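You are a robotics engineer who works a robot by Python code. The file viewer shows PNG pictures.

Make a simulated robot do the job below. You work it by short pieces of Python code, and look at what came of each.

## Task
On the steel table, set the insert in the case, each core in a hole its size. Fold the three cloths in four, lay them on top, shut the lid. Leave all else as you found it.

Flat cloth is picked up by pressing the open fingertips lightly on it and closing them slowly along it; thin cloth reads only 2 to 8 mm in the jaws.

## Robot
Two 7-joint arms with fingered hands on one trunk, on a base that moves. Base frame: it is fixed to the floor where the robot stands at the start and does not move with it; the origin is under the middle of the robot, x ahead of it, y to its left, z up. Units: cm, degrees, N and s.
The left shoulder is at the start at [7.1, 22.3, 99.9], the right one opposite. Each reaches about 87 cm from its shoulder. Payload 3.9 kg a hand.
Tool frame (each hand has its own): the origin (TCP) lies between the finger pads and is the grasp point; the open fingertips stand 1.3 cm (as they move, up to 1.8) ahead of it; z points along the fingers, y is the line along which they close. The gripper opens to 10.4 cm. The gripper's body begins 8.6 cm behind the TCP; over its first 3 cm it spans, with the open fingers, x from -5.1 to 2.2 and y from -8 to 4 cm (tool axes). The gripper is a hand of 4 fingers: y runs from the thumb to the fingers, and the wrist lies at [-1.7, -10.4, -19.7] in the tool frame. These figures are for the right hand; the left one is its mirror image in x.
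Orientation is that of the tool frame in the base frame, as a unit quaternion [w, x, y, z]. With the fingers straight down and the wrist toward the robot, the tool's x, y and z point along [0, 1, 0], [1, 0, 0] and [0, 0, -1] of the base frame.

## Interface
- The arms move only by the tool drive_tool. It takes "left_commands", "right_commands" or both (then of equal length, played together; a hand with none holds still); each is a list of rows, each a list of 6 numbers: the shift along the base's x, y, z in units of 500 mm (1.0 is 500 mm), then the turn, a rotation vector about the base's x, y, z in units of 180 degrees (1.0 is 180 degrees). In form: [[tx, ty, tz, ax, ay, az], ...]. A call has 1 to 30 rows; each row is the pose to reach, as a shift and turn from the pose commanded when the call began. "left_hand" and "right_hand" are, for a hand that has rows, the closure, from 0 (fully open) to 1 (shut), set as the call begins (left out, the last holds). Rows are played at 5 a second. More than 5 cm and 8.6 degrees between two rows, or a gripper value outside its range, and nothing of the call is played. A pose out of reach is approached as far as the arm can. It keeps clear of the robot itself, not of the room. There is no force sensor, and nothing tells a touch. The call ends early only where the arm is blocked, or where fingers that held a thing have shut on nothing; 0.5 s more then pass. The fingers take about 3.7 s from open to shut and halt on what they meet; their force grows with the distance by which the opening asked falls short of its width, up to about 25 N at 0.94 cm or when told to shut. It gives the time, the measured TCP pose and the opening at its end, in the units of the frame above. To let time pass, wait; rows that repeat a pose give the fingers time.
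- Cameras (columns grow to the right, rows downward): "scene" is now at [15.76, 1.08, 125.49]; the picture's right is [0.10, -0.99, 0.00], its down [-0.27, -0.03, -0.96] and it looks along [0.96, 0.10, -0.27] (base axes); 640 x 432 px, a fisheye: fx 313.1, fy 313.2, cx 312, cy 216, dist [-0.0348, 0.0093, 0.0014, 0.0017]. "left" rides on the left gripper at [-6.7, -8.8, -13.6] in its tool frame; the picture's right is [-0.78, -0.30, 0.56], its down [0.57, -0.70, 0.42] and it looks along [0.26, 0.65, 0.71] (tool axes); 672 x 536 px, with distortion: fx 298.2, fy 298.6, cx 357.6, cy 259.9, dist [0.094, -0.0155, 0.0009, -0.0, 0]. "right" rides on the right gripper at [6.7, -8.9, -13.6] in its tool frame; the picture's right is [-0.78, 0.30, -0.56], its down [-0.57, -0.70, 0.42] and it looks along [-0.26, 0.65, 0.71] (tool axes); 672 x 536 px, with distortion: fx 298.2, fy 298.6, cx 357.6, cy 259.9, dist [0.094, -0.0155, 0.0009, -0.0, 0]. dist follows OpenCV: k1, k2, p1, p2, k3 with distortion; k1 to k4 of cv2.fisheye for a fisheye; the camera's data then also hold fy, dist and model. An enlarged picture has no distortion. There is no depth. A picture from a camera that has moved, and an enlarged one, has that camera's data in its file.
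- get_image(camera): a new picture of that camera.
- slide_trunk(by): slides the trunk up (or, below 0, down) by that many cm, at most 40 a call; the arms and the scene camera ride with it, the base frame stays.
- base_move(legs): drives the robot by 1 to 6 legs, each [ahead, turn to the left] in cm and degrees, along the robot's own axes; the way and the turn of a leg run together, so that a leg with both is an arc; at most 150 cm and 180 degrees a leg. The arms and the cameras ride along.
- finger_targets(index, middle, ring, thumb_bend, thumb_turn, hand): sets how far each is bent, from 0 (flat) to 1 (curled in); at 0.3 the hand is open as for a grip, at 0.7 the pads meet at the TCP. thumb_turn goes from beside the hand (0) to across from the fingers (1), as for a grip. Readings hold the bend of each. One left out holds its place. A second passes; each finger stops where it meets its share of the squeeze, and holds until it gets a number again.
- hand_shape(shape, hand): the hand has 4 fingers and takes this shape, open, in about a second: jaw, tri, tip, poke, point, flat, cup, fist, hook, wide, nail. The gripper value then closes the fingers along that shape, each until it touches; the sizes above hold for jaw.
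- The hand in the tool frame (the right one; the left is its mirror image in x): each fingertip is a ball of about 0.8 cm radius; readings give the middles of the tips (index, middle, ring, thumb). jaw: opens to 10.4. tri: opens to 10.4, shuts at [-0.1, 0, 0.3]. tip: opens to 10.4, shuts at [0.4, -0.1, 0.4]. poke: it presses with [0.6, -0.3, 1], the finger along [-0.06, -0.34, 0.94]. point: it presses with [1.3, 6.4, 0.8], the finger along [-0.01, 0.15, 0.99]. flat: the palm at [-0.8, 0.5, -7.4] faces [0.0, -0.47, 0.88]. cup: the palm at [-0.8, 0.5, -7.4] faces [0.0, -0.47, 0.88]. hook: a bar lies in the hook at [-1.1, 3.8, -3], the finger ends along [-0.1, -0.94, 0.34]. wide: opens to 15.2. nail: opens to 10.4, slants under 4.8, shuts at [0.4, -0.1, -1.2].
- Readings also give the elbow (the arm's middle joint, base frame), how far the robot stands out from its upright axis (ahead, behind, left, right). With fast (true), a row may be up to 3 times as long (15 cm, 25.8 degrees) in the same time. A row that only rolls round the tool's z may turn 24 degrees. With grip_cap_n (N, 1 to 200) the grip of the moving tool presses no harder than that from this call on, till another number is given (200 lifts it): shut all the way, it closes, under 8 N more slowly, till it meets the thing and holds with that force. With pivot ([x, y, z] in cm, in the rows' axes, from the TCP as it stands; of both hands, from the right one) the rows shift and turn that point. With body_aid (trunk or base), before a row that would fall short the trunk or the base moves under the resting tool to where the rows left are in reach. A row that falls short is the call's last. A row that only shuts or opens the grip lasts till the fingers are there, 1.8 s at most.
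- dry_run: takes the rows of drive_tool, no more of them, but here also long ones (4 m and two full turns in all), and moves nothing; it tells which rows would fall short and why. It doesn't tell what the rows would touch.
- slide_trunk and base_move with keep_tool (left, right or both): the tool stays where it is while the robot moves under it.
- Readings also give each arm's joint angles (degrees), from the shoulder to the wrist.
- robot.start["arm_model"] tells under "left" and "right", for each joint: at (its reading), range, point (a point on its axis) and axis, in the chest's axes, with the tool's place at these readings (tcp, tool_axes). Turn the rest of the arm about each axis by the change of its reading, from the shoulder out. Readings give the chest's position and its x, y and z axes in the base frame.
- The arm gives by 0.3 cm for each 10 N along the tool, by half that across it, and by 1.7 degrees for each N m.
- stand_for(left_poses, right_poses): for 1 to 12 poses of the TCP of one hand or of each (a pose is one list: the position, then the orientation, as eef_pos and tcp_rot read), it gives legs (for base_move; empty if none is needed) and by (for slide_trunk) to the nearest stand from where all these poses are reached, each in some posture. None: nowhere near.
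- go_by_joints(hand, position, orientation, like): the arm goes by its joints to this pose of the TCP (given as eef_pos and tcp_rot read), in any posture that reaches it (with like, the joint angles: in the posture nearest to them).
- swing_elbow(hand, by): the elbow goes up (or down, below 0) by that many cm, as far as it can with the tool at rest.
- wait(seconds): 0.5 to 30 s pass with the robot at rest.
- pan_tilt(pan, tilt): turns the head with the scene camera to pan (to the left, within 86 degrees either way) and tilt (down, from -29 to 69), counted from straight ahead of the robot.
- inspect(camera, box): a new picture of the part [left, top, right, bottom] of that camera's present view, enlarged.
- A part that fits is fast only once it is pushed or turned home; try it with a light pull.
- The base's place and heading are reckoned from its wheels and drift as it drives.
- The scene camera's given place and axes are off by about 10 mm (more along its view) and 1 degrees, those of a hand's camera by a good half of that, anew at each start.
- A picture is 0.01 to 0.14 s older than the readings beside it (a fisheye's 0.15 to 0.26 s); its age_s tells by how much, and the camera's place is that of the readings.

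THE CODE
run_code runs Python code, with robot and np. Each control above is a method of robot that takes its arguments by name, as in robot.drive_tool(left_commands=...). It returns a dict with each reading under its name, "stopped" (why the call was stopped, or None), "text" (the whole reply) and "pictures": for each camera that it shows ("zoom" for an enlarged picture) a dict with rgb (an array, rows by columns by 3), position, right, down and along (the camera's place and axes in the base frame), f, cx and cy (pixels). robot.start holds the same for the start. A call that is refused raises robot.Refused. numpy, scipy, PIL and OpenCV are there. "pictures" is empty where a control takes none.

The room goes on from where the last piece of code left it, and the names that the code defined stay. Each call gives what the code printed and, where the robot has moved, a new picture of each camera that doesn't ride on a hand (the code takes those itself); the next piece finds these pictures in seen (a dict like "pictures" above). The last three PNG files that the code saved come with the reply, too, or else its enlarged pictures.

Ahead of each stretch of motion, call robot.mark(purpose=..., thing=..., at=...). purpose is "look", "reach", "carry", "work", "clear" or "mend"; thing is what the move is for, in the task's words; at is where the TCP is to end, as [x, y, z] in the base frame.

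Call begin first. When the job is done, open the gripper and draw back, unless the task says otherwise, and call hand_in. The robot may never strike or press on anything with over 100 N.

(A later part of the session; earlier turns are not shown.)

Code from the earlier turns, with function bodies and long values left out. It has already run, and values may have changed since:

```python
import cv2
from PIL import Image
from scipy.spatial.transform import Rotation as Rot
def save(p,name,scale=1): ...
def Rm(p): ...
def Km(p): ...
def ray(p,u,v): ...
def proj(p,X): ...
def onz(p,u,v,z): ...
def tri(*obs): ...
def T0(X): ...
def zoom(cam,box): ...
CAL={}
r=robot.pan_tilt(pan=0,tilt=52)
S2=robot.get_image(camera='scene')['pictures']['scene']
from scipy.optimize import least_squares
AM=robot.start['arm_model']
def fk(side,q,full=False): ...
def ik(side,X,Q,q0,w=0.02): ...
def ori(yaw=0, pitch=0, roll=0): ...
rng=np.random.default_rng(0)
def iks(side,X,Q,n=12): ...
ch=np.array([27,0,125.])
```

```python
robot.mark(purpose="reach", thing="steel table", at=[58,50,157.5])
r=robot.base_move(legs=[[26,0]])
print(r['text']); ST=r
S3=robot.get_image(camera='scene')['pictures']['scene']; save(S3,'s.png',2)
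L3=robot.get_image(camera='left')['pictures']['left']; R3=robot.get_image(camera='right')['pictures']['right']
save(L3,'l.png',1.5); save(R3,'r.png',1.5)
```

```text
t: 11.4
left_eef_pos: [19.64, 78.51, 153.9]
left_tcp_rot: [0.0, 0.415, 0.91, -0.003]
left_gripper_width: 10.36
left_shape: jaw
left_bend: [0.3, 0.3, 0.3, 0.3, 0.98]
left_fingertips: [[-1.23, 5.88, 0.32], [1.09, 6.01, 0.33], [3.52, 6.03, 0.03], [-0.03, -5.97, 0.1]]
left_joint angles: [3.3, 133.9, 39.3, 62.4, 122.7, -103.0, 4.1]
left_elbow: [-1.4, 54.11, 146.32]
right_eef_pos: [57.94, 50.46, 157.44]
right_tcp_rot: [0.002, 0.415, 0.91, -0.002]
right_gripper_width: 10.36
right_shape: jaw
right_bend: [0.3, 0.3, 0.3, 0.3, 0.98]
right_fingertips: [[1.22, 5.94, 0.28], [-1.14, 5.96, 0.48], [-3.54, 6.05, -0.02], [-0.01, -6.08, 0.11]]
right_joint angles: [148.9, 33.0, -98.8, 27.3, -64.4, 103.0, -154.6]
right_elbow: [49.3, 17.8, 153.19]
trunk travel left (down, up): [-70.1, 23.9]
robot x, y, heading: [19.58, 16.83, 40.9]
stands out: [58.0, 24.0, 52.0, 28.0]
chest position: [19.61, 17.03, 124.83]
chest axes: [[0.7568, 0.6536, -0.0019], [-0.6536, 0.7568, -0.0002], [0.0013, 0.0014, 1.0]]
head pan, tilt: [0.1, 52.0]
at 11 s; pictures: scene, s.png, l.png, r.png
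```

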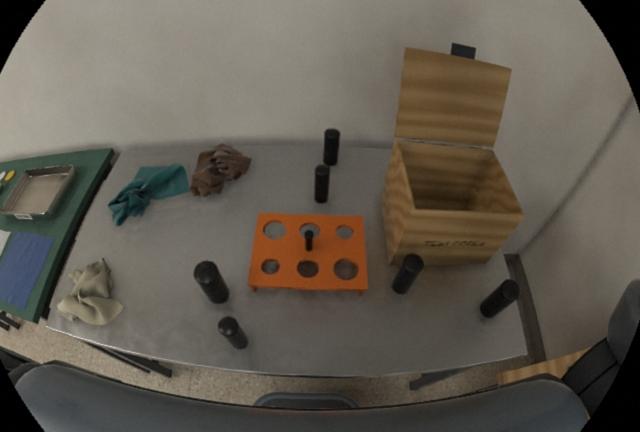

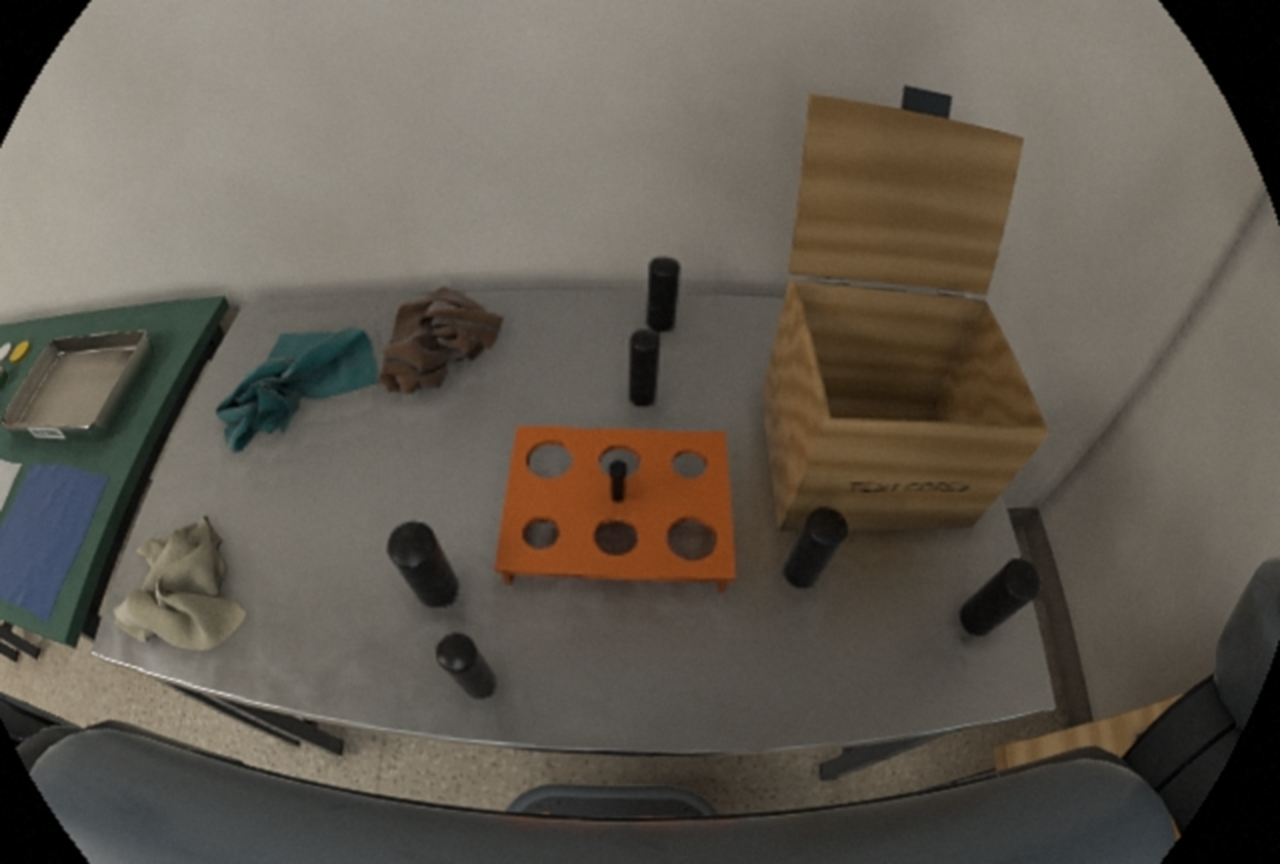

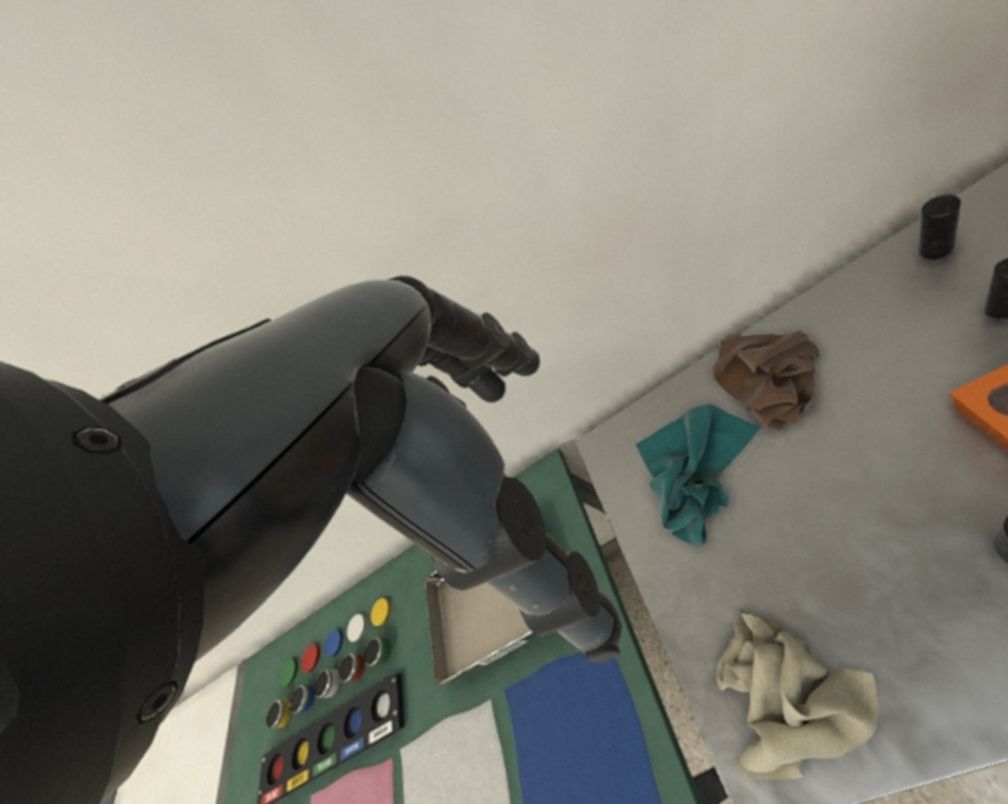

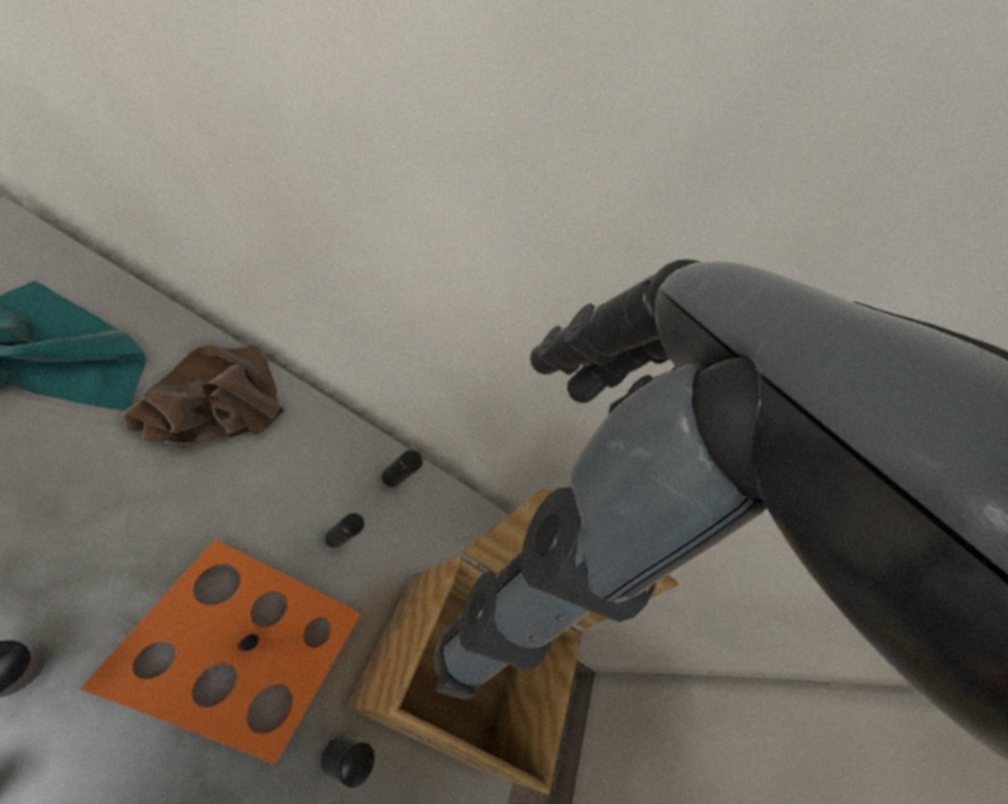

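```python
WR=Rot.from_euler('z',41,degrees=True).as_matrix()   # W -> base
def toW(p,cam=None,stand=None):
    q=dict(p)
    for k in('position','right','down','along'): q[k]=WR.T@np.array(p[k],float)
    Rr=np.array([q['right'],q['down'],q['along']]).T; U,_,Vt=np.linalg.svd(Rr); Rr=U@Vt
    q['right'],q['down'],q['along']=Rr.T
    q['cam']=cam; q['stand']=stand
    return q
V={}
for k,p in CAL.items(): V[k]=toW(p,{'s':'scene','l':'left','r':'right'}[k[0]], 1 if k.startswith('s2') else 0)
STAND=2
def zw(cam,box): return toW(zoom(cam,box),cam,STAND)
def gw(cam): return toW(robot.get_image(camera=cam)['pictures'][cam],cam,STAND)
V['s3_ins']=zw('scene',[240,195,380,310]); V['s3_case']=zw('scene',[370,120,540,280]); V['s3_lid']=zw('scene',[380,30,530,160])
V['r3_ins']=zw('right',[45,350,250,520]); V['r3_case']=zw('right',[220,320,460,536])
save(V['s3_ins'],'a.png',1.5); save(V['s3_case'],'b.png',1.5); save(V['r3_case'],'c.png',1.5)
```

```text
at 11 s; pictures: a.png, b.png, c.png
```

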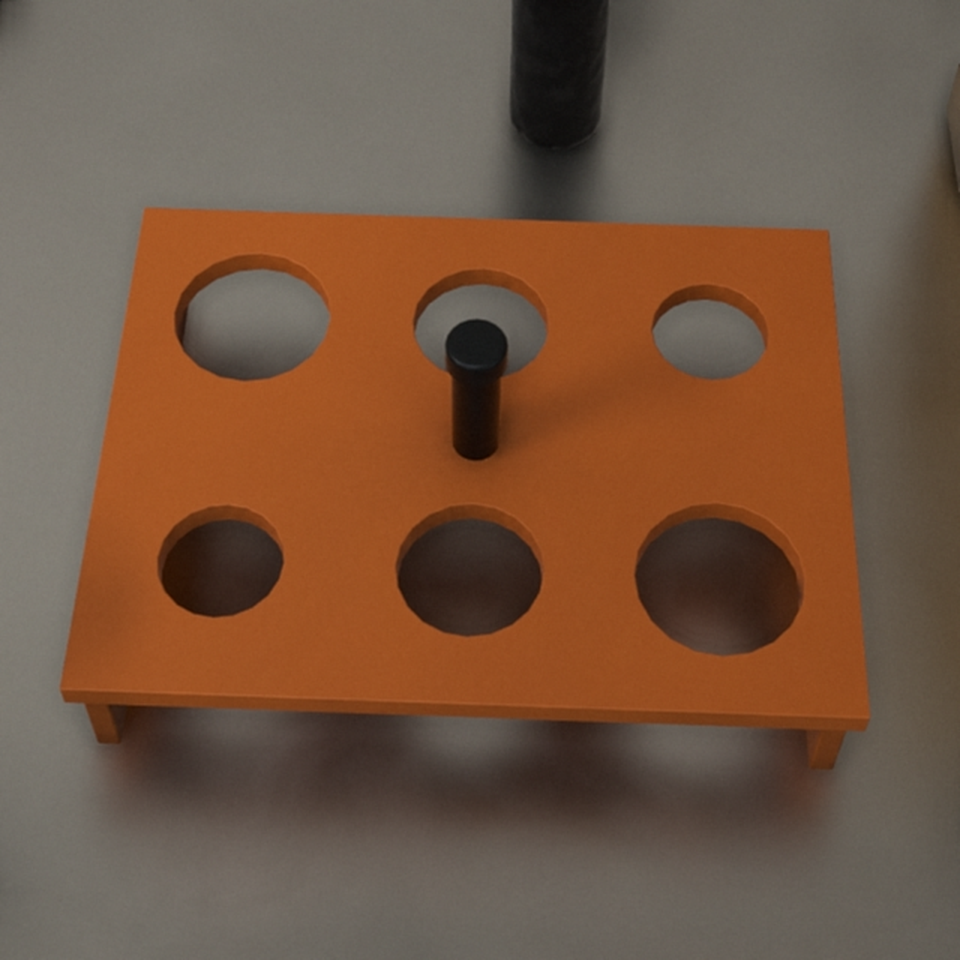

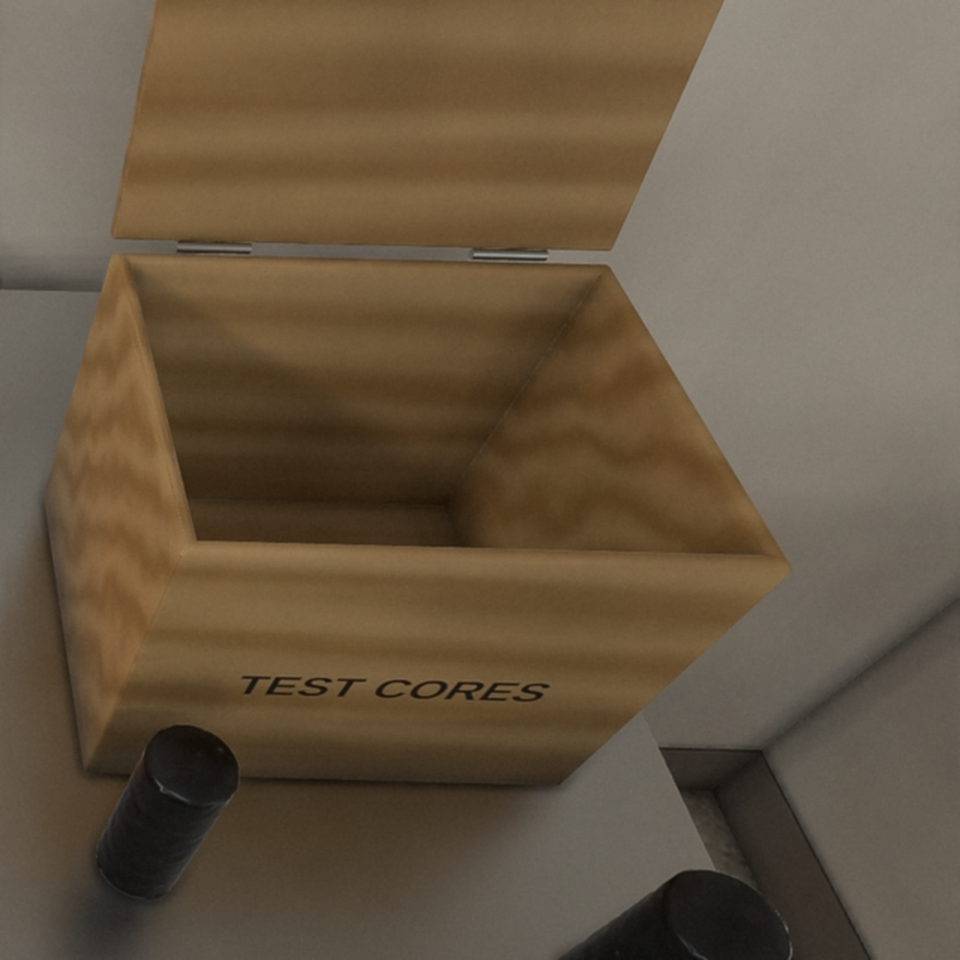

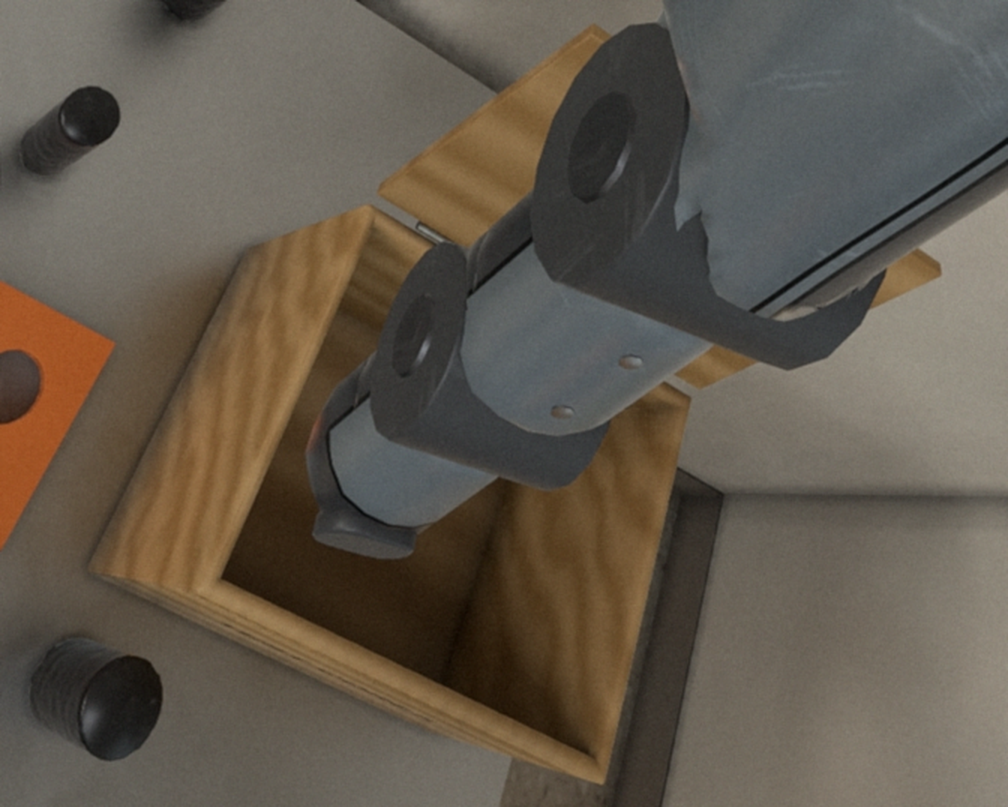

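```python
save(V['r3_ins'],'a.png',1.5); save(V['r_case'],'b.png',1.5); save(V['s_case'],'c.png',1.5)
```

```text
at 11 s; pictures: a.png, b.png, c.png
```

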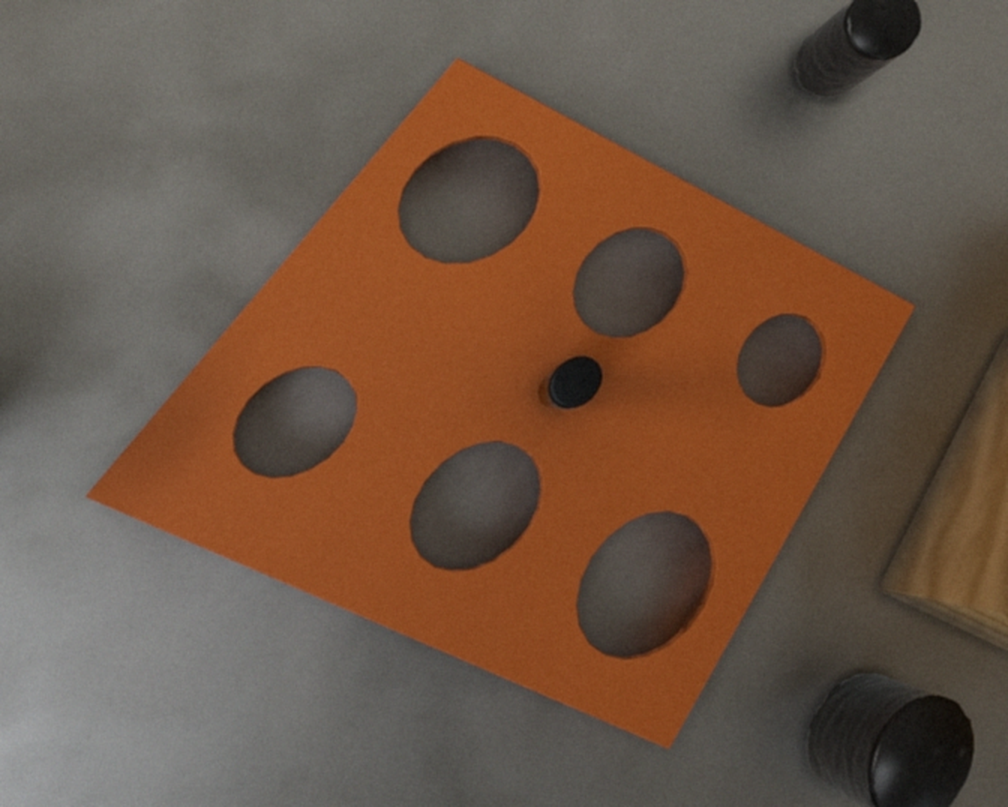

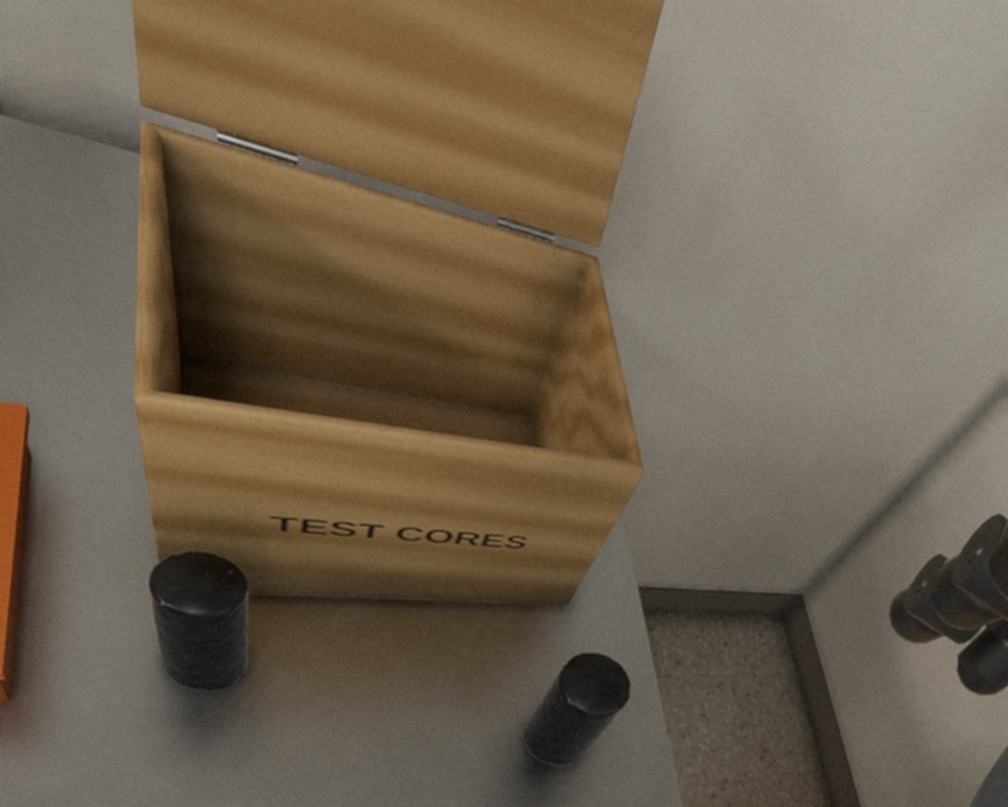

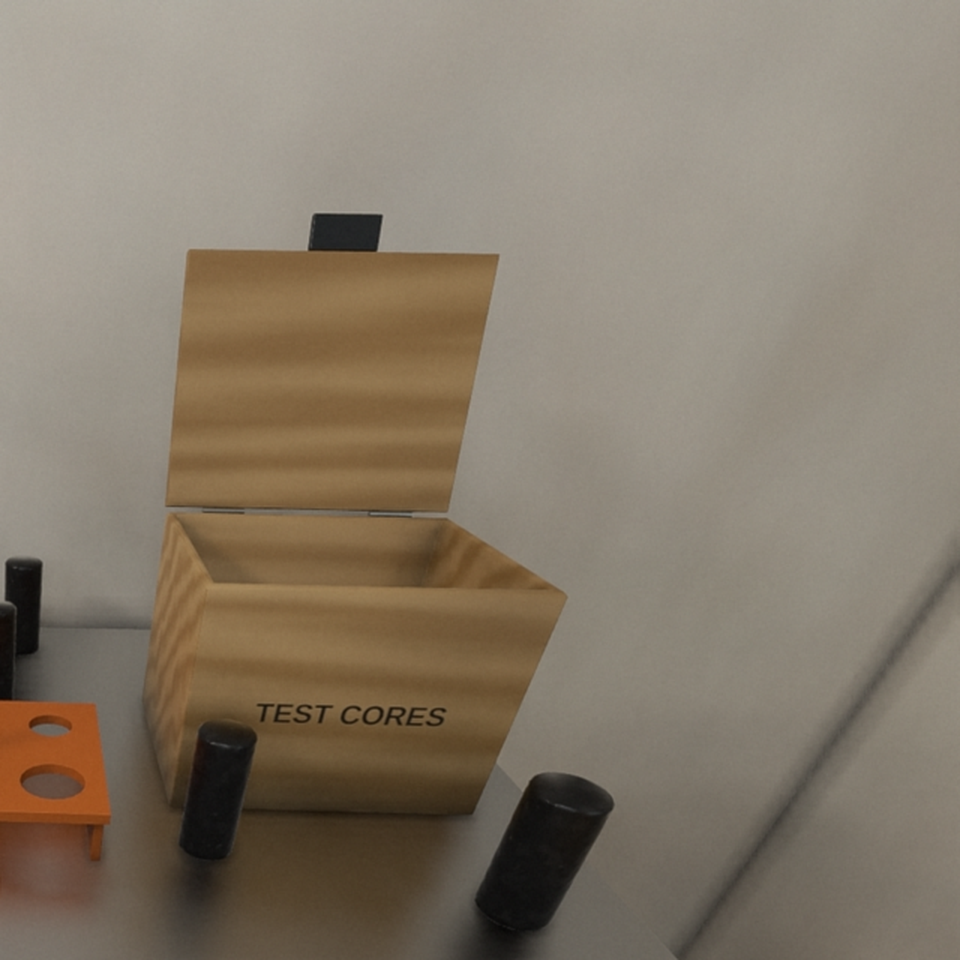

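```python
OBS={ # view: (group, {name:(u,v)}) in 1.5x picture coordinates
's_ins':('s0',dict(iBL=(211,366),iBR=(776,381),iFL=(109,606),iFR=(809,628))),
'l_ins':('l0',dict(iBR=(396,83),iFR=(796,157),iFL=(605,750),iBL=(209,551))),
's2_ins':('s1',dict(iBL=(185,305),iBR=(795,322),iFL=(125,648),iFR=(822,668))),
's3_ins':('s2',dict(iBL=(145,208),iBR=(829,231),iFL=(62,688),iFR=(869,718))),
'r3_ins':('r2',dict(iBL=(457,59),iBR=(914,305),iFL=(86,496),iFR=(669,749))),
's3_case':('s2',dict(cFR=(791,569),cBL=(114,253),cBR=(610,265),nFL=(196,541),nFR=(772,556),bFL=(84,771),bFR=(561,785),lBL=(111,238),lBR=(611,250))),
'r3_case':('r2',dict(cBL=(368,205),cBR=(690,399),cFR=(604,784),nFL=(221,577),bFL=(89,569),lBL=(379,193))),
'l_case':('l0',dict(cBR=(513,281),cFR=(796,219),cBL=(378,572),nFL=(650,570),bFL=(743,742),lTL=(115,376),lTR=(301,47),lBL=(366,571),lBR=(503,276),tL=(154,207),tR=(197,135))),
's2_case':('s1',dict(lTL=(240,243),lTR=(554,250),lBL=(204,504),lBR=(472,509),cBL=(207,512),cBR=(469,518),cFR=(544,644),bFL=(191,797),bFR=(447,804),tL=(371,204),tR=(441,205))),
's_case':('s0',dict(lTL=(189,250),lTR=(499,255),lBL=(165,506),lBR=(448,512),cBL=(168,513),cBR=(447,519),cFR=(567,596),bFR=(472,814),tL=(313,214),tR=(383,215))),
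'r_case':('r0',dict(cBL=(142,122),cBR=(598,258),cFR=(643,469),cFL=(135,400),nFL=(155,391),bFR=(567,604),lBL=(141,105),lBR=(600,246))),
}
P0=dict(ins=[72.6,0.6,88,0,17.4,23.3],case=[81.3,-30.7,102,0,19,25.7,0.6,83],lTL=[96,-17.3,122],lTR=[96,-43,122],lBL=[91,-17.3,103],lBR=[91,-43,103],tL=[96,-27,125],tR=[96,-33,125])
def rz(a): 
    a=np.radians(a); return np.array([[np.cos(a),-np.sin(a),0],[np.sin(a),np.cos(a),0],[0,0,1]])
SG={'F':-1,'B':1,'L':1,'R':-1}
def mpt(P,n):
    if n in P: return np.array(P[n])
    sx,sy=SG[n[1]],SG[n[2]]
    if n[0]=='i':
        x,y,z,a,W_,L_=P['ins']; return np.array([x,y,z])+rz(a)@[sx*W_/2,sy*L_/2,0]
    x,y,z,a,W_,L_,t,zb=P['case']
    if n[0]=='n': W_-=2*t;L_-=2*t
    return np.array([x,y,zb if n[0]=='b' else z])+rz(a)@[sx*W_/2,sy*L_/2,0]
def corr(p,P,grp=None):
    q=dict(p); R=Rm(p); o=np.array(p['position'])
    e=P['m_'+p['cam']]; o=o+R@e[3:]; R=R@Rot.from_rotvec(np.radians(e[:3])).as_matrix()
    if grp is not None and 'g_'+grp in P:
        e=P['g_'+grp]; o=o+e[3:]; R=Rot.from_rotvec(np.radians(e[:3])).as_matrix()@R
    if 'st_%d'%p['stand'] in P:
        e=P['st_%d'%p['stand']]; A=Rot.from_rotvec(np.radians(e[:3])).as_matrix(); o=A@o+e[3:]; R=A@R
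    q['position']=o; q['right'],q['down'],q['along']=R.T; return q
def BA(P0,OBS,extra=None):
    P={k:np.array(v,float) for k,v in P0.items()}; pri={}
    for c in('scene','left','right'):
        P.setdefault('m_'+c,np.zeros(6)); pri['m_'+c]=np.array([.7,.7,.7,.6,.6,1.])*(1 if c=='scene' else .6)
    for s in set(V[k]['stand'] for k in OBS):
        if s!=2: P.setdefault('st_%d'%s,np.zeros(6)); pri['st_%d'%s]=np.array([.05,.05,.5,.5,.5,.02])
    for k,(g,_) in OBS.items():
        P.setdefault('g_'+g,np.zeros(6)); pri['g_'+g]=np.array([.03,.03,.03,.03,.03,.03]) if g[0]=='s' else np.array([.2,.2,.2,.2,.2,.2])
    keys=list(P); sl={};i=0
    for k in keys: sl[k]=slice(i,i+len(P[k])); i+=len(P[k])
    def un(x): return {k:x[sl[k]] for k in keys}
    def f(x,show=False):
        Q=un(x); res=[]
        for k,(g,d) in OBS.items():
            c=corr(V[k],Q,g); uv=(np.array(list(d.values()))+.5)/1.5-.5
            e=proj(c,[mpt(Q,n) for n in d])-uv
            if show: print(k,dict(zip(d,np.linalg.norm(e,axis=1).round(1))))
            res.append(e.ravel()/0.8)
        for k in pri: res.append(Q[k]/pri[k])
        if extra: res.append(extra(Q))
        return np.concatenate(res)
    s=least_squares(f,np.concatenate([P[k] for k in keys]),loss='soft_l1',f_scale=2)
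    f(s.x,True); sd=np.sqrt(np.diag(np.linalg.pinv(s.jac.T@s.jac)))
    return un(s.x),un(sd)
P,SD=BA(P0,OBS)
for k in P: print(k,P[k],SD[k])
```

```text
s_ins {'iBL': np.float64(0.7), 'iBR': np.float64(0.6), 'iFL': np.float64(0.1), 'iFR': np.float64(0.1)}
l_ins {'iBR': np.float64(0.2), 'iFR': np.float64(0.5), 'iFL': np.float64(0.7), 'iBL': np.float64(1.2)}
s2_ins {'iBL': np.float64(0.8), 'iBR': np.float64(0.5), 'iFL': np.float64(0.2), 'iFR': np.float64(0.1)}
s3_ins {'iBL': np.float64(0.1), 'iBR': np.float64(0.4), 'iFL': np.float64(1.4), 'iFR': np.float64(0.5)}
r3_ins {'iBL': np.float64(0.4), 'iBR': np.float64(1.3), 'iFL': np.float64(0.1), 'iFR': np.float64(0.6)}
s3_case {'cFR': np.float64(0.8), 'cBL': np.float64(0.3), 'cBR': np.float64(0.4), 'nFL': np.float64(0.5), 'nFR': np.float64(2.7), 'bFL': np.float64(1.2), 'bFR': np.float64(1.9), 'lBL': np.float64(1.3), 'lBR': np.float64(0.9)}
r3_case {'cBL': np.float64(1.4), 'cBR': np.float64(0.8), 'cFR': np.float64(1.2), 'nFL': np.float64(1.4), 'bFL': np.float64(0.8), 'lBL': np.float64(1.3)}
l_case {'cBR': np.float64(0.4), 'cFR': np.float64(0.2), 'cBL': np.float64(1.2), 'nFL': np.float64(0.4), 'bFL': np.float64(1.4), 'lTL': np.float64(0.6), 'lTR': np.float64(0.5), 'lBL': np.float64(0.1), 'lBR': np.float64(0.4), 'tL': np.float64(0.2), 'tR': np.float64(0.5)}
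s2_case {'lTL': np.float64(0.1), 'lTR': np.float64(0.4), 'lBL': np.float64(0.3), 'lBR': np.float64(1.0), 'cBL': np.float64(1.7), 'cBR': np.float64(0.5), 'cFR': np.float64(0.6), 'bFL': np.float64(0.6), 'bFR': np.float64(0.3), 'tL': np.float64(0.3), 'tR': np.float64(0.2)}
s_case {'lTL': np.float64(0.8), 'lTR': np.float64(0.2), 'lBL': np.float64(0.9), 'lBR': np.float64(0.1), 'cBL': np.float64(0.2), 'cBR': np.float64(1.0), 'cFR': np.float64(0.4), 'bFR': np.float64(0.1), 'tL': np.float64(0.3), 'tR': np.float64(0.7)}
r_case {'cBL': np.float64(0.5), 'cBR': np.float64(0.6), 'cFR': np.float64(1.2), 'cFL': np.float64(0.5), 'nFL': np.float64(0.2), 'bFR': np.float64(0.4), 'lBL': np.float64(0.5), 'lBR': np.float64(0.5)}
ins [74.57 -0.47 85.01 -1.39 18.73 24.73] [0.24 0.31 0.49 0.23 0.11 0.14]
case [ 83.05 -32.7  100.33  -0.97  20.6   26.63   0.72  80.48] [0.27 0.38 0.44 0.23 0.12 0.16 0.03 0.52]
lTL [100.05 -19.58 120.79] [0.35 0.38 0.39]
lTR [ 99.18 -46.28 120.84] [0.36 0.49 0.4 ]
lBL [ 94.34 -19.5  100.77] [0.27 0.36 0.45]
lBR [ 93.88 -46.34 100.78] [0.33 0.46 0.46]
tL [100.54 -30.01 123.46] [0.36 0.42 0.39]
tR [100.33 -35.86 123.46] [0.36 0.45 0.39]
m_scene [-0.46  0.05 -0.84  0.81  1.01  0.47] [0.1  0.17 0.17 0.29 0.36 0.34]
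m_left [ 0.03 -0.28 -0.   -0.31  0.11 -0.82] [0.24 0.24 0.24 0.28 0.28 0.39]
m_right [0.18 0.5  0.11 0.02 0.19 0.1 ] [0.21 0.21 0.21 0.29 0.25 0.36]
st_0 [-0.01  0.02 -0.69  0.2   0.2  -0.  ] [0.05 0.04 0.1  0.24 0.15 0.02]
st_1 [ 0.    0.03 -0.06  0.2   0.12 -0.  ] [0.05 0.04 0.1  0.16 0.18 0.02]
g_s0 [-0.    0.01 -0.    0.   -0.   -0.  ] [0.03 0.03 0.03 0.03 0.03 0.03]
g_l0 [ 0.   -0.06  0.02  0.01  0.08  0.09] [0.18 0.19 0.19 0.19 0.19 0.2 ]
g_s1 [ 0.    0.01 -0.    0.    0.   -0.01] [0.03 0.03 0.03 0.03 0.03 0.03]
g_s2 [ 0.   -0.01  0.01 -0.    0.    0.01] [0.03 0.03 0.03 0.03 0.03 0.03]
g_r2 [-0.12 -0.15 -0.07  0.02 -0.05 -0.1 ] [0.17 0.17 0.16 0.18 0.18 0.18]
g_r0 [ 0.09 -0.02  0.04 -0.03  0.05  0.07] [0.17 0.16 0.16 0.18 0.19 0.18]
at 11 s; pictures: none, as the robot has not moved
```

```python
from scipy.spatial.transform import Slerp
def q2R(q): return Rot.from_quat([q[1],q[2],q[3],q[0]]).as_matrix()
def R2q(R): q=Rot.from_matrix(R).as_quat(); return [q[3],q[0],q[1],q[2]]
def meas(side,r=None):
    r=r or ST; return WR.T@np.array(r[side+'_eef_pos']),WR.T@q2R(r[side+'_tcp_rot'])
CMD={s:meas(s) for s in('left','right')}
def sync(*sides):
    for s in sides or('left','right'): CMD[s]=meas(s)
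def ang(A,B): return np.degrees(np.linalg.norm(Rot.from_matrix(A@B.T).as_rotvec()))
def dense(start,wps,rad,N=60):
    # wps: (pos,R,speed); returns positions, rotations, speed limits on a common parameter; corners are rounded
    Pp=[np.array(start[0],float)];Rr=[start[1]];sp=[]
    for w in wps:
        Pp.append(np.array(w[0],float) if w[0] is not None else Pp[-1]);Rr.append(w[1] if len(w)>1 and w[1] is not None else Rr[-1]);sp.append(w[2] if len(w)>2 else 4.6)
    n=len(wps);Pp=np.array(Pp);s=np.linspace(0,n,n*N+1)
    X=np.stack([np.interp(s,np.arange(n+1),Pp[:,k]) for k in range(3)],1)
    Ls=np.linalg.norm(np.diff(Pp,axis=0),axis=1)
    for i in range(1,n):
        rr=rad[i-1] if np.ndim(rad) else rad
        if rr<=0 or Ls[i-1]<1e-3 or Ls[i]<1e-3: continue
        a=min(.5,rr/Ls[i-1]);b=min(.5,rr/Ls[i]);A=Pp[i]+(Pp[i-1]-Pp[i])*a;B=Pp[i]+(Pp[i+1]-Pp[i])*b
        m=(s>=i-a)&(s<=i+b);t=np.where(s[m]<i,(s[m]-(i-a))/a/2,.5+(s[m]-i)/b/2)[:,None]
        X[m]=(1-t)**2*A+2*t*(1-t)*Pp[i]+t**2*B
    Q=Slerp(np.arange(n+1),Rot.from_matrix(np.array(Rr)))(s)
    return X,Q,np.array(sp)[np.minimum((s[:-1]+1e-9).astype(int),n-1)]
def plan(left=None,right=None,rad=6,acc=0.45,wmax=8.0,start=None):
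    start=start or CMD
    D={s:dense(start[s],w,rad) for s,w in(('left',left),('right',right)) if w}
    c=np.zeros(len(next(iter(D.values()))[0])-1);c0=c.copy()
    for X,Q,sp in D.values():
        d=np.linalg.norm(np.diff(X,axis=0),axis=1);a=np.degrees((Q[1:]*Q[:-1].inv()).magnitude())
        c=np.maximum(c,np.maximum(d/sp,a/wmax));c0=np.maximum(c0,np.maximum(d/4.6,a/wmax))
    c0+=1e-7;c=np.maximum(c,c0)
    v=np.r_[0,np.minimum((c0/c)[1:],(c0/c)[:-1]),0]
    for i in range(1,len(v)): v[i]=min(v[i],np.sqrt(v[i-1]**2+2*acc*c0[i-1]))
    for i in range(len(v)-2,-1,-1): v[i]=min(v[i],np.sqrt(v[i+1]**2+2*acc*c0[i]))
    T=np.r_[0,np.cumsum(2*c0/(v[1:]+v[:-1]))];n=max(1,int(np.ceil(T[-1]-0.05)))
    idx=np.interp(np.arange(1,n+1)*T[-1]/n,T,np.arange(len(T)))
    out={}
    for s,(X,Q,sp) in D.items():
        k=np.arange(len(X));Xs=np.stack([np.interp(idx,k,X[:,j]) for j in range(3)],1);Qs=Slerp(k,Q)(np.clip(idx,0,k[-1])).as_matrix()
        out[s]=list(zip(Xs,Qs))
    return out
def rows(poses,st):
    return [list(np.r_[WR@(x-st[0])/50,WR@Rot.from_matrix(R@st[1].T).as_rotvec()/np.pi].astype(float)) for x,R in poses]
def status(*sides):
    for s in sides or('left','right'):
        x,R=meas(s); print(s,'at',x,'off',x-CMD[s][0],'rot off',np.degrees(Rot.from_matrix(R@CMD[s][1].T).as_rotvec()),'w',ST[s+'_gripper_width'],'q',np.round(ST[s+'_joint angles']).astype(int),'elb',(WR.T@np.array(ST[s+'_elbow'])).round(0))
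def play(pl,lh=None,rh=None,quiet=False,**kw):
    global ST
    n=len(next(iter(pl.values())));m=int(np.ceil(n/30));sz=int(np.ceil(n/m))
    for i in range(0,n,sz):
        a={s+'_commands':rows(p[i:i+sz],CMD[s]) for s,p in pl.items()}
        if lh is not None: a['left_hand']=float(lh)
        if rh is not None: a['right_hand']=float(rh)
        ST=robot.drive_tool(**a,**kw)
        for s,p in pl.items(): CMD[s]=p[i:i+sz][-1]
        if ST['stopped']:
            print('STOPPED',ST['stopped']);status(*pl);sync(*pl);return False
    if not quiet: print('rows',n,'t',ST['t'],'chest z',ST['chest position'][2]);status(*pl)
    return True
def go(left=None,right=None,lh=None,rh=None,rad=6,acc=0.45,wmax=8.0,hold=0,**kw):
    pl=plan(left,right,rad,acc,wmax)
    for s in pl: pl[s]+= [pl[s][-1]]*hold
    return play(pl,lh,rh,**kw)
def grip(lh=None,rh=None,n=1,**kw):
    return play({s:[CMD[s]]*n for s,h_ in(('left',lh),('right',rh)) if h_ is not None},lh,rh,**kw)
def dry(left=None,right=None,rad=6):
    pl=plan(left,right,rad);n=len(next(iter(pl.values())));k=np.unique(np.linspace(0,n-1,min(n,30)).round().astype(int))
    r=robot.dry_run(**{s+'_commands':rows([p[i] for i in k],CMD[s]) for s,p in pl.items()});print(n,'rows:',r['text'])
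def C(p): return corr(p,P)
# holes from the right camera's near-vertical view
p=corr(V['r3_ins'],P,'r2');im=p['rgb'].astype(float);m=((im[...,0]-im[...,2])/(im[...,0]+1)>0.55).astype(np.uint8)
cs,hi=cv2.findContours(m,cv2.RETR_CCOMP,cv2.CHAIN_APPROX_NONE)
def circ(X):
    A=np.c_[2*X,np.ones(len(X))];s=np.linalg.lstsq(A,(X**2).sum(1),rcond=None)[0];return s[:2],np.sqrt(s[2]+s[:2]@s[:2])
for c_,h_ in zip(cs,hi[0]):
    if h_[3]>=0 and len(c_)>60:
        X=np.array([rz(-P['ins'][3])@(onz(p,u,v,P['ins'][2]-0.2)-P['ins'][:3]) for u,v in c_[:,0]])[:,:2];cc,r_=circ(X);print(cc,2*r_)
def px(u,v,s=1.5): return (u+.5)/s-.5,(v+.5)/s-.5
print('knob top',tri((corr(V['s3_ins'],P,'s2'),*px(477,343)),(p,*px(575,382)),(corr(V['l_ins'],P,'l0'),*px(436,329)),(corr(V['s2_ins'],P,'s1'),*px(482,357))))
print('knob base',onz(corr(V['s3_ins'],P,'s2'),*px(476,442),P['ins'][2]))
print('foot',onz(corr(V['s3_ins'],P,'s2'),*px(97,743),80.5),onz(corr(V['s3_ins'],P,'s2'),*px(833,769),80.5))
status()
dry(right=[([74.6,-0.5,100],ori(88.6)),([74.6,-.5,89],None),([74.6,-.5,112],None),([83,-32.7,112],None),([83,-32.7,90],None)])
```

```text
[-4.74 -7.71] 5.086578863837135
[-4.75  0.07] 4.624383448115322
[-4.75  7.97] 3.9738042251489247
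[ 0.41 -0.43] 2.073516420813344
[ 4.79 -7.83] 3.797132841314979
[4.76 0.08] 4.582082108317362
[4.75 7.99] 5.280362190683555
knob top (array([74.57, -0.44, 90.76]), [0.05, 0.04, 0.04, 0.03])
knob base [74.53 -0.47 85.01]
foot [65.72 11.69 80.5 ] [ 65.16 -12.16  80.5 ]
left at [ 66.33  46.37 153.9 ] off [0. 0. 0.] rot off [0. 0. 0.] w 10.36 q [   3  134   39   62  123 -103    4] elb [ 34.  42. 146.]
right at [ 76.83   0.07 157.44] off [0. 0. 0.] rot off [0. 0. 0.] w 10.36 q [ 149   33  -99   27  -64  103 -155] elb [ 49. -19. 153.]
32 rows: right hand would fall short: row 9, 10, 11, 12, 13, 14, 15, 16, 17, 18, 19, 20, 21, 22, 23, 24, 25, 26, 27, 28, 29, 30 (row 9: joint 7 at its end (1 is at the shoulder); short by 6.0 cm and 9.0 degrees; another posture of the arm reaches the last pose; with body_aid the robot looks for a place from which the rows are in reach)
right fingertips at the last pose, as now bent (base frame): [[79.2, 33.3, 89.8], [80.9, 34.9, 89.7], [82.8, 36.4, 90.1], [87.7, 24.9, 90.0]]
at 11 s; pictures: scene
```

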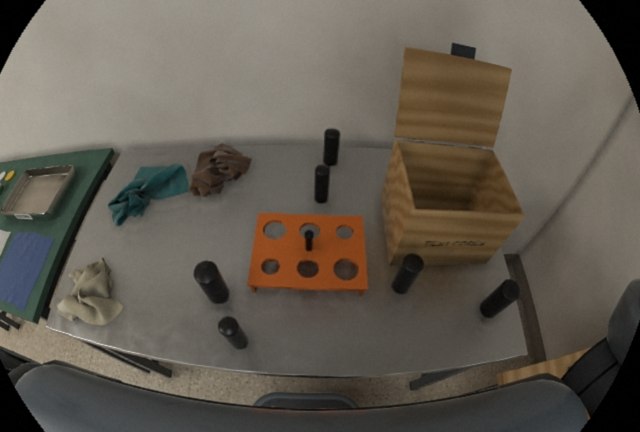

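```python
def chest(r=None):
    r=r or ST; return WR.T@np.array(r['chest position']),WR.T@np.array(r['chest axes']).T
def ikw(side,X,Q,q0,dz=0,**k):
    c,A=chest(); c=c+[0,0,dz]; return ik(side,A.T@(np.array(X)-c),A.T@Q,q0,**k)
def elb(side,q,dz=0):
    c,A=chest(); return A@fk(side,q,True)[2][3]+c+[0,0,dz]
def sweep(side,X,q0,y0,yaws,pitch=0,dz=0):
    q=np.array(q0,float)
    for y in np.linspace(y0,yaws[0],6): q,e=ikw(side,X,ori(y,pitch),q,dz)
    for y in yaws:
        q,e=ikw(side,X,ori(y,pitch),q,dz); print('  ',y,q.round(0),'err %.1f'%e,elb(side,q,dz).round(0))
qa=[41,45,-55,117,74,-62,-24]
for X in([74.6,-.5,89],[83,-32.7,90],[83,-32.7,112]):
    print(X); sweep('right',X,qa,90,list(range(120,-121,-30)))
```

```text
[74.6, -0.5, 89]
   120 [ 56.  40. -63.  95. 100. -70. -65.] err 0.0 [ 58. -35. 114.]
   90 [ 46.  46. -60. 109.  80. -56. -30.] err 0.0 [ 55. -38. 112.]
   60 [ 36.  46. -59. 117.  47. -55.  12.] err 0.0 [ 51. -39. 109.]
   30 [ 32.  41. -62. 119.  20. -67.  49.] err 0.0 [ 50. -38. 106.]
   0 [ 38.  36. -70. 117.  10. -86.  83.] err 0.0 [ 52. -35. 106.]
   -30 [ 64.  34. -90. 113.  33. -99. 128.] err 0.0 [ 60. -31. 115.]
   -60 [  90.   24. -106.  105.   71.  -92.  163.] err 0.0 [ 64. -23. 126.]
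   -90 [  69.   19.  -83.   89.   67. -115.  172.] err 1.2 [ 62. -23. 116.]
   -120 [ 120.  -11. -143.   69.  162.  -75.  172.] err 0.0 [ 57.  -4. 133.]
[83, -32.7, 90]
   120 [  58.   56.  -60.   60.  116.  -92. -109.] err 0.0 [ 56. -41. 119.]
   90 [ 40.  61. -39.  77. 108. -78. -79.] err 0.0 [ 50. -45. 116.]
   60 [ 24.  64. -26.  93.  93. -62. -46.] err 0.0 [ 44. -47. 114.]
   30 [ 19.  72. -34. 106.  69. -43.   1.] err 0.0 [ 42. -49. 116.]
   0 [ 18.  72. -40. 112.  37. -50.  52.] err 0.0 [ 41. -49. 116.]
   -30 [ 28.  70. -52. 113.  27. -70.  88.] err 0.0 [ 44. -48. 116.]
   -60 [ 51.  69. -75. 109.  39. -86. 121.] err 0.0 [ 50. -46. 120.]
   -90 [ 70.  62. -93. 100.  62. -93. 148.] err 0.0 [ 56. -42. 124.]
   -120 [  81.   54. -103.   85.   88.  -94.  167.] err 0.0 [ 59. -37. 127.]
[83, -32.7, 112]
   120 [  82.   70.  -69.   68.  133. -104.  -97.] err 0.0 [ 55. -43. 131.]
   90 [ 62.  77. -44.  83. 125. -89. -67.] err 0.0 [ 50. -47. 127.]
   60 [ 41.  81. -24.  99. 110. -75. -35.] err 0.0 [ 45. -49. 125.]
   30 [ 32.  88. -21. 113.  93. -62.   4.] err 0.0 [ 42. -50. 126.]
   0 [ 36.  93. -30. 122.  71. -64.  47.] err 0.0 [ 41. -50. 128.]
   -30 [ 68.  93. -66. 125.  62. -77.  84.] err 0.0 [ 44. -49. 132.]
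   -60 [ 95.  85. -93. 120.  69. -91. 115.] err 0.0 [ 49. -46. 135.]
   -90 [ 111.   73. -110.  108.   87.  -99.  140.] err 0.0 [ 53. -41. 139.]
   -120 [ 118.   60. -121.   92.  110. -102.  159.] err 0.0 [ 56. -36. 142.]
at 11 s; pictures: none, as the robot has not moved
```

```python
def B(X): return [round(float(v),1) for v in WR@np.array(X,float)]
def mark(p,t,X): robot.mark(purpose=p,thing=t,at=B(X))
def gj(side,X,R,like):
    global ST
    ST=robot.go_by_joints(hand=side,position=[float(v) for v in WR@np.array(X,float)],orientation=[float(v) for v in R2q(WR@R)],like=[float(v) for v in like])
    CMD[side]=(np.array(X,float),R); print(ST['stopped'],ST['t']); status(side)
def shape(s,side):
    global ST
    ST=robot.hand_shape(shape=s,hand=side); print(ST[side+'_bend'],ST[side+'_fingertips'],ST[side+'_gripper_width'])
X=[74.55,-0.45,107]; q,e=ikw('right',X,ori(88.6),[46,46,-60,109,80,-56,-30]); print(q,e)
mark('reach','insert',[74.55,-0.45,89.3])
gj('right',X,ori(88.6),q)
shape('tri','right')
V['r4']=gw('right'); save(V['r4'],'a.png',1.5)
V['s4']=zw('scene',[230,60,480,310]); save(V['s4'],'b.png',1.5)
```

```text
[ 64.63  56.58 -53.94 118.3   97.39 -63.79 -18.15] 0.000443409553593084
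None 16.5
right at [ 74.56  -0.42 106.94] off [ 0.01  0.03 -0.06] rot off [0.26 0.02 0.02] w 10.38 q [ 63  56 -53 118  97 -65 -19] elb [ 57. -40. 122.]
[0.3, 0.3, 0.92, 0.3, 0.98] [[1.22, 5.94, 0.28], [-1.14, 5.96, 0.48], [-3.02, -0.77, -4.84], [-0.01, -6.08, 0.11]] 10.39
at 17 s; pictures: scene, a.png, b.png
```

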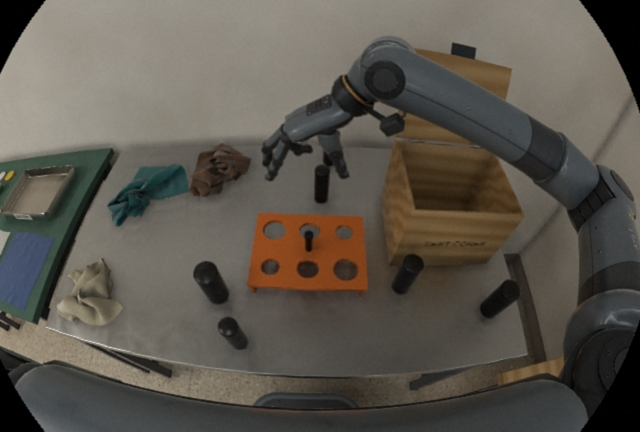

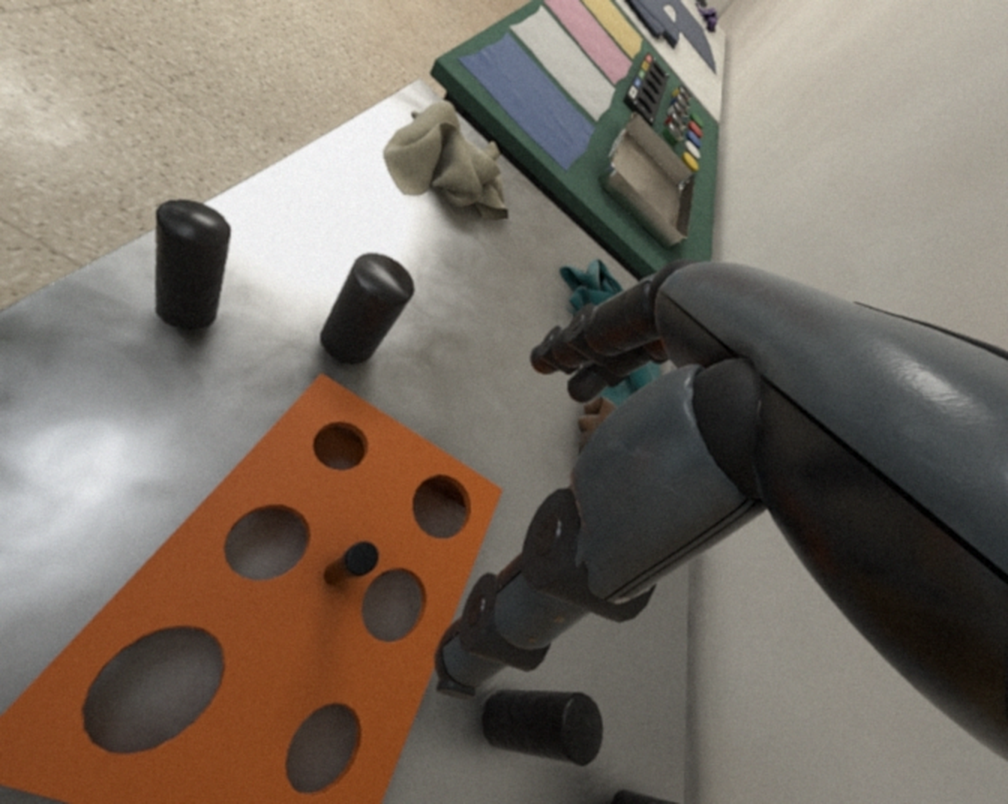

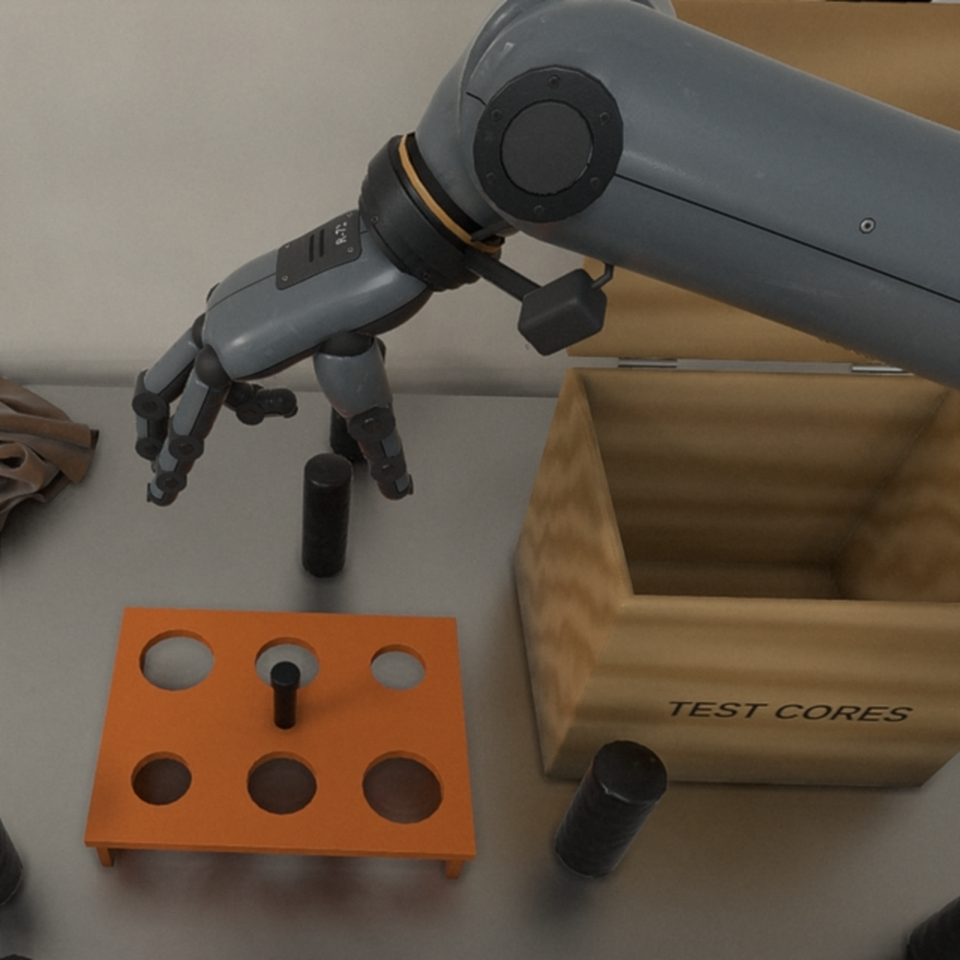

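```python
def tips(side,r=None):
    r=r or ST; x,R=meas(side,r); return np.array(r[side+'_fingertips'])@R.T+x
def over(p,pts3,name,scale=1.5,rad=None,lines=None):
    im=cv2.resize(p['rgb'],None,fx=scale,fy=scale,interpolation=cv2.INTER_CUBIC)
    if pts3 is not None and len(pts3):
        pts3=np.atleast_2d(pts3)
        for X,uv in zip(pts3,proj(p,pts3)):
            c=tuple(int(round(((t+.5)*scale-.5)*8)) for t in uv)
            if max(abs(c[0]),abs(c[1]))>1e6: continue
            rr=3 if rad is None else rad*p['f']*scale/((X-p['position'])@p['along'])
            cv2.circle(im,c,int(abs(rr)*8),(0,255,0),1,cv2.LINE_AA,3)
    for Ln in lines or []:
        uv=((proj(p,Ln)+.5)*scale-.5)*8
        cv2.polylines(im,[uv.round().astype(np.int32)],False,(0,255,255),1,cv2.LINE_AA,3)
    Image.fromarray(im).save(name)
V['r4_ins']=zw('right',[0,230,380,536]); V['r4_tip']=zw('right',[270,190,450,480]); V['s4_tip']=zw('scene',[245,95,375,200])
T4=tips('right')
over(C(V['r4_ins']),[mpt(P,n) for n in('iBL','iBR','iFL','iFR')]+[[74.55,-.45,90.76]],'a.png')
over(C(V['r4_tip']),T4,'b.png',rad=.8); over(C(V['s4_tip']),T4,'c.png',rad=.8)
```

```text
at 17 s; pictures: a.png, b.png, c.png
```

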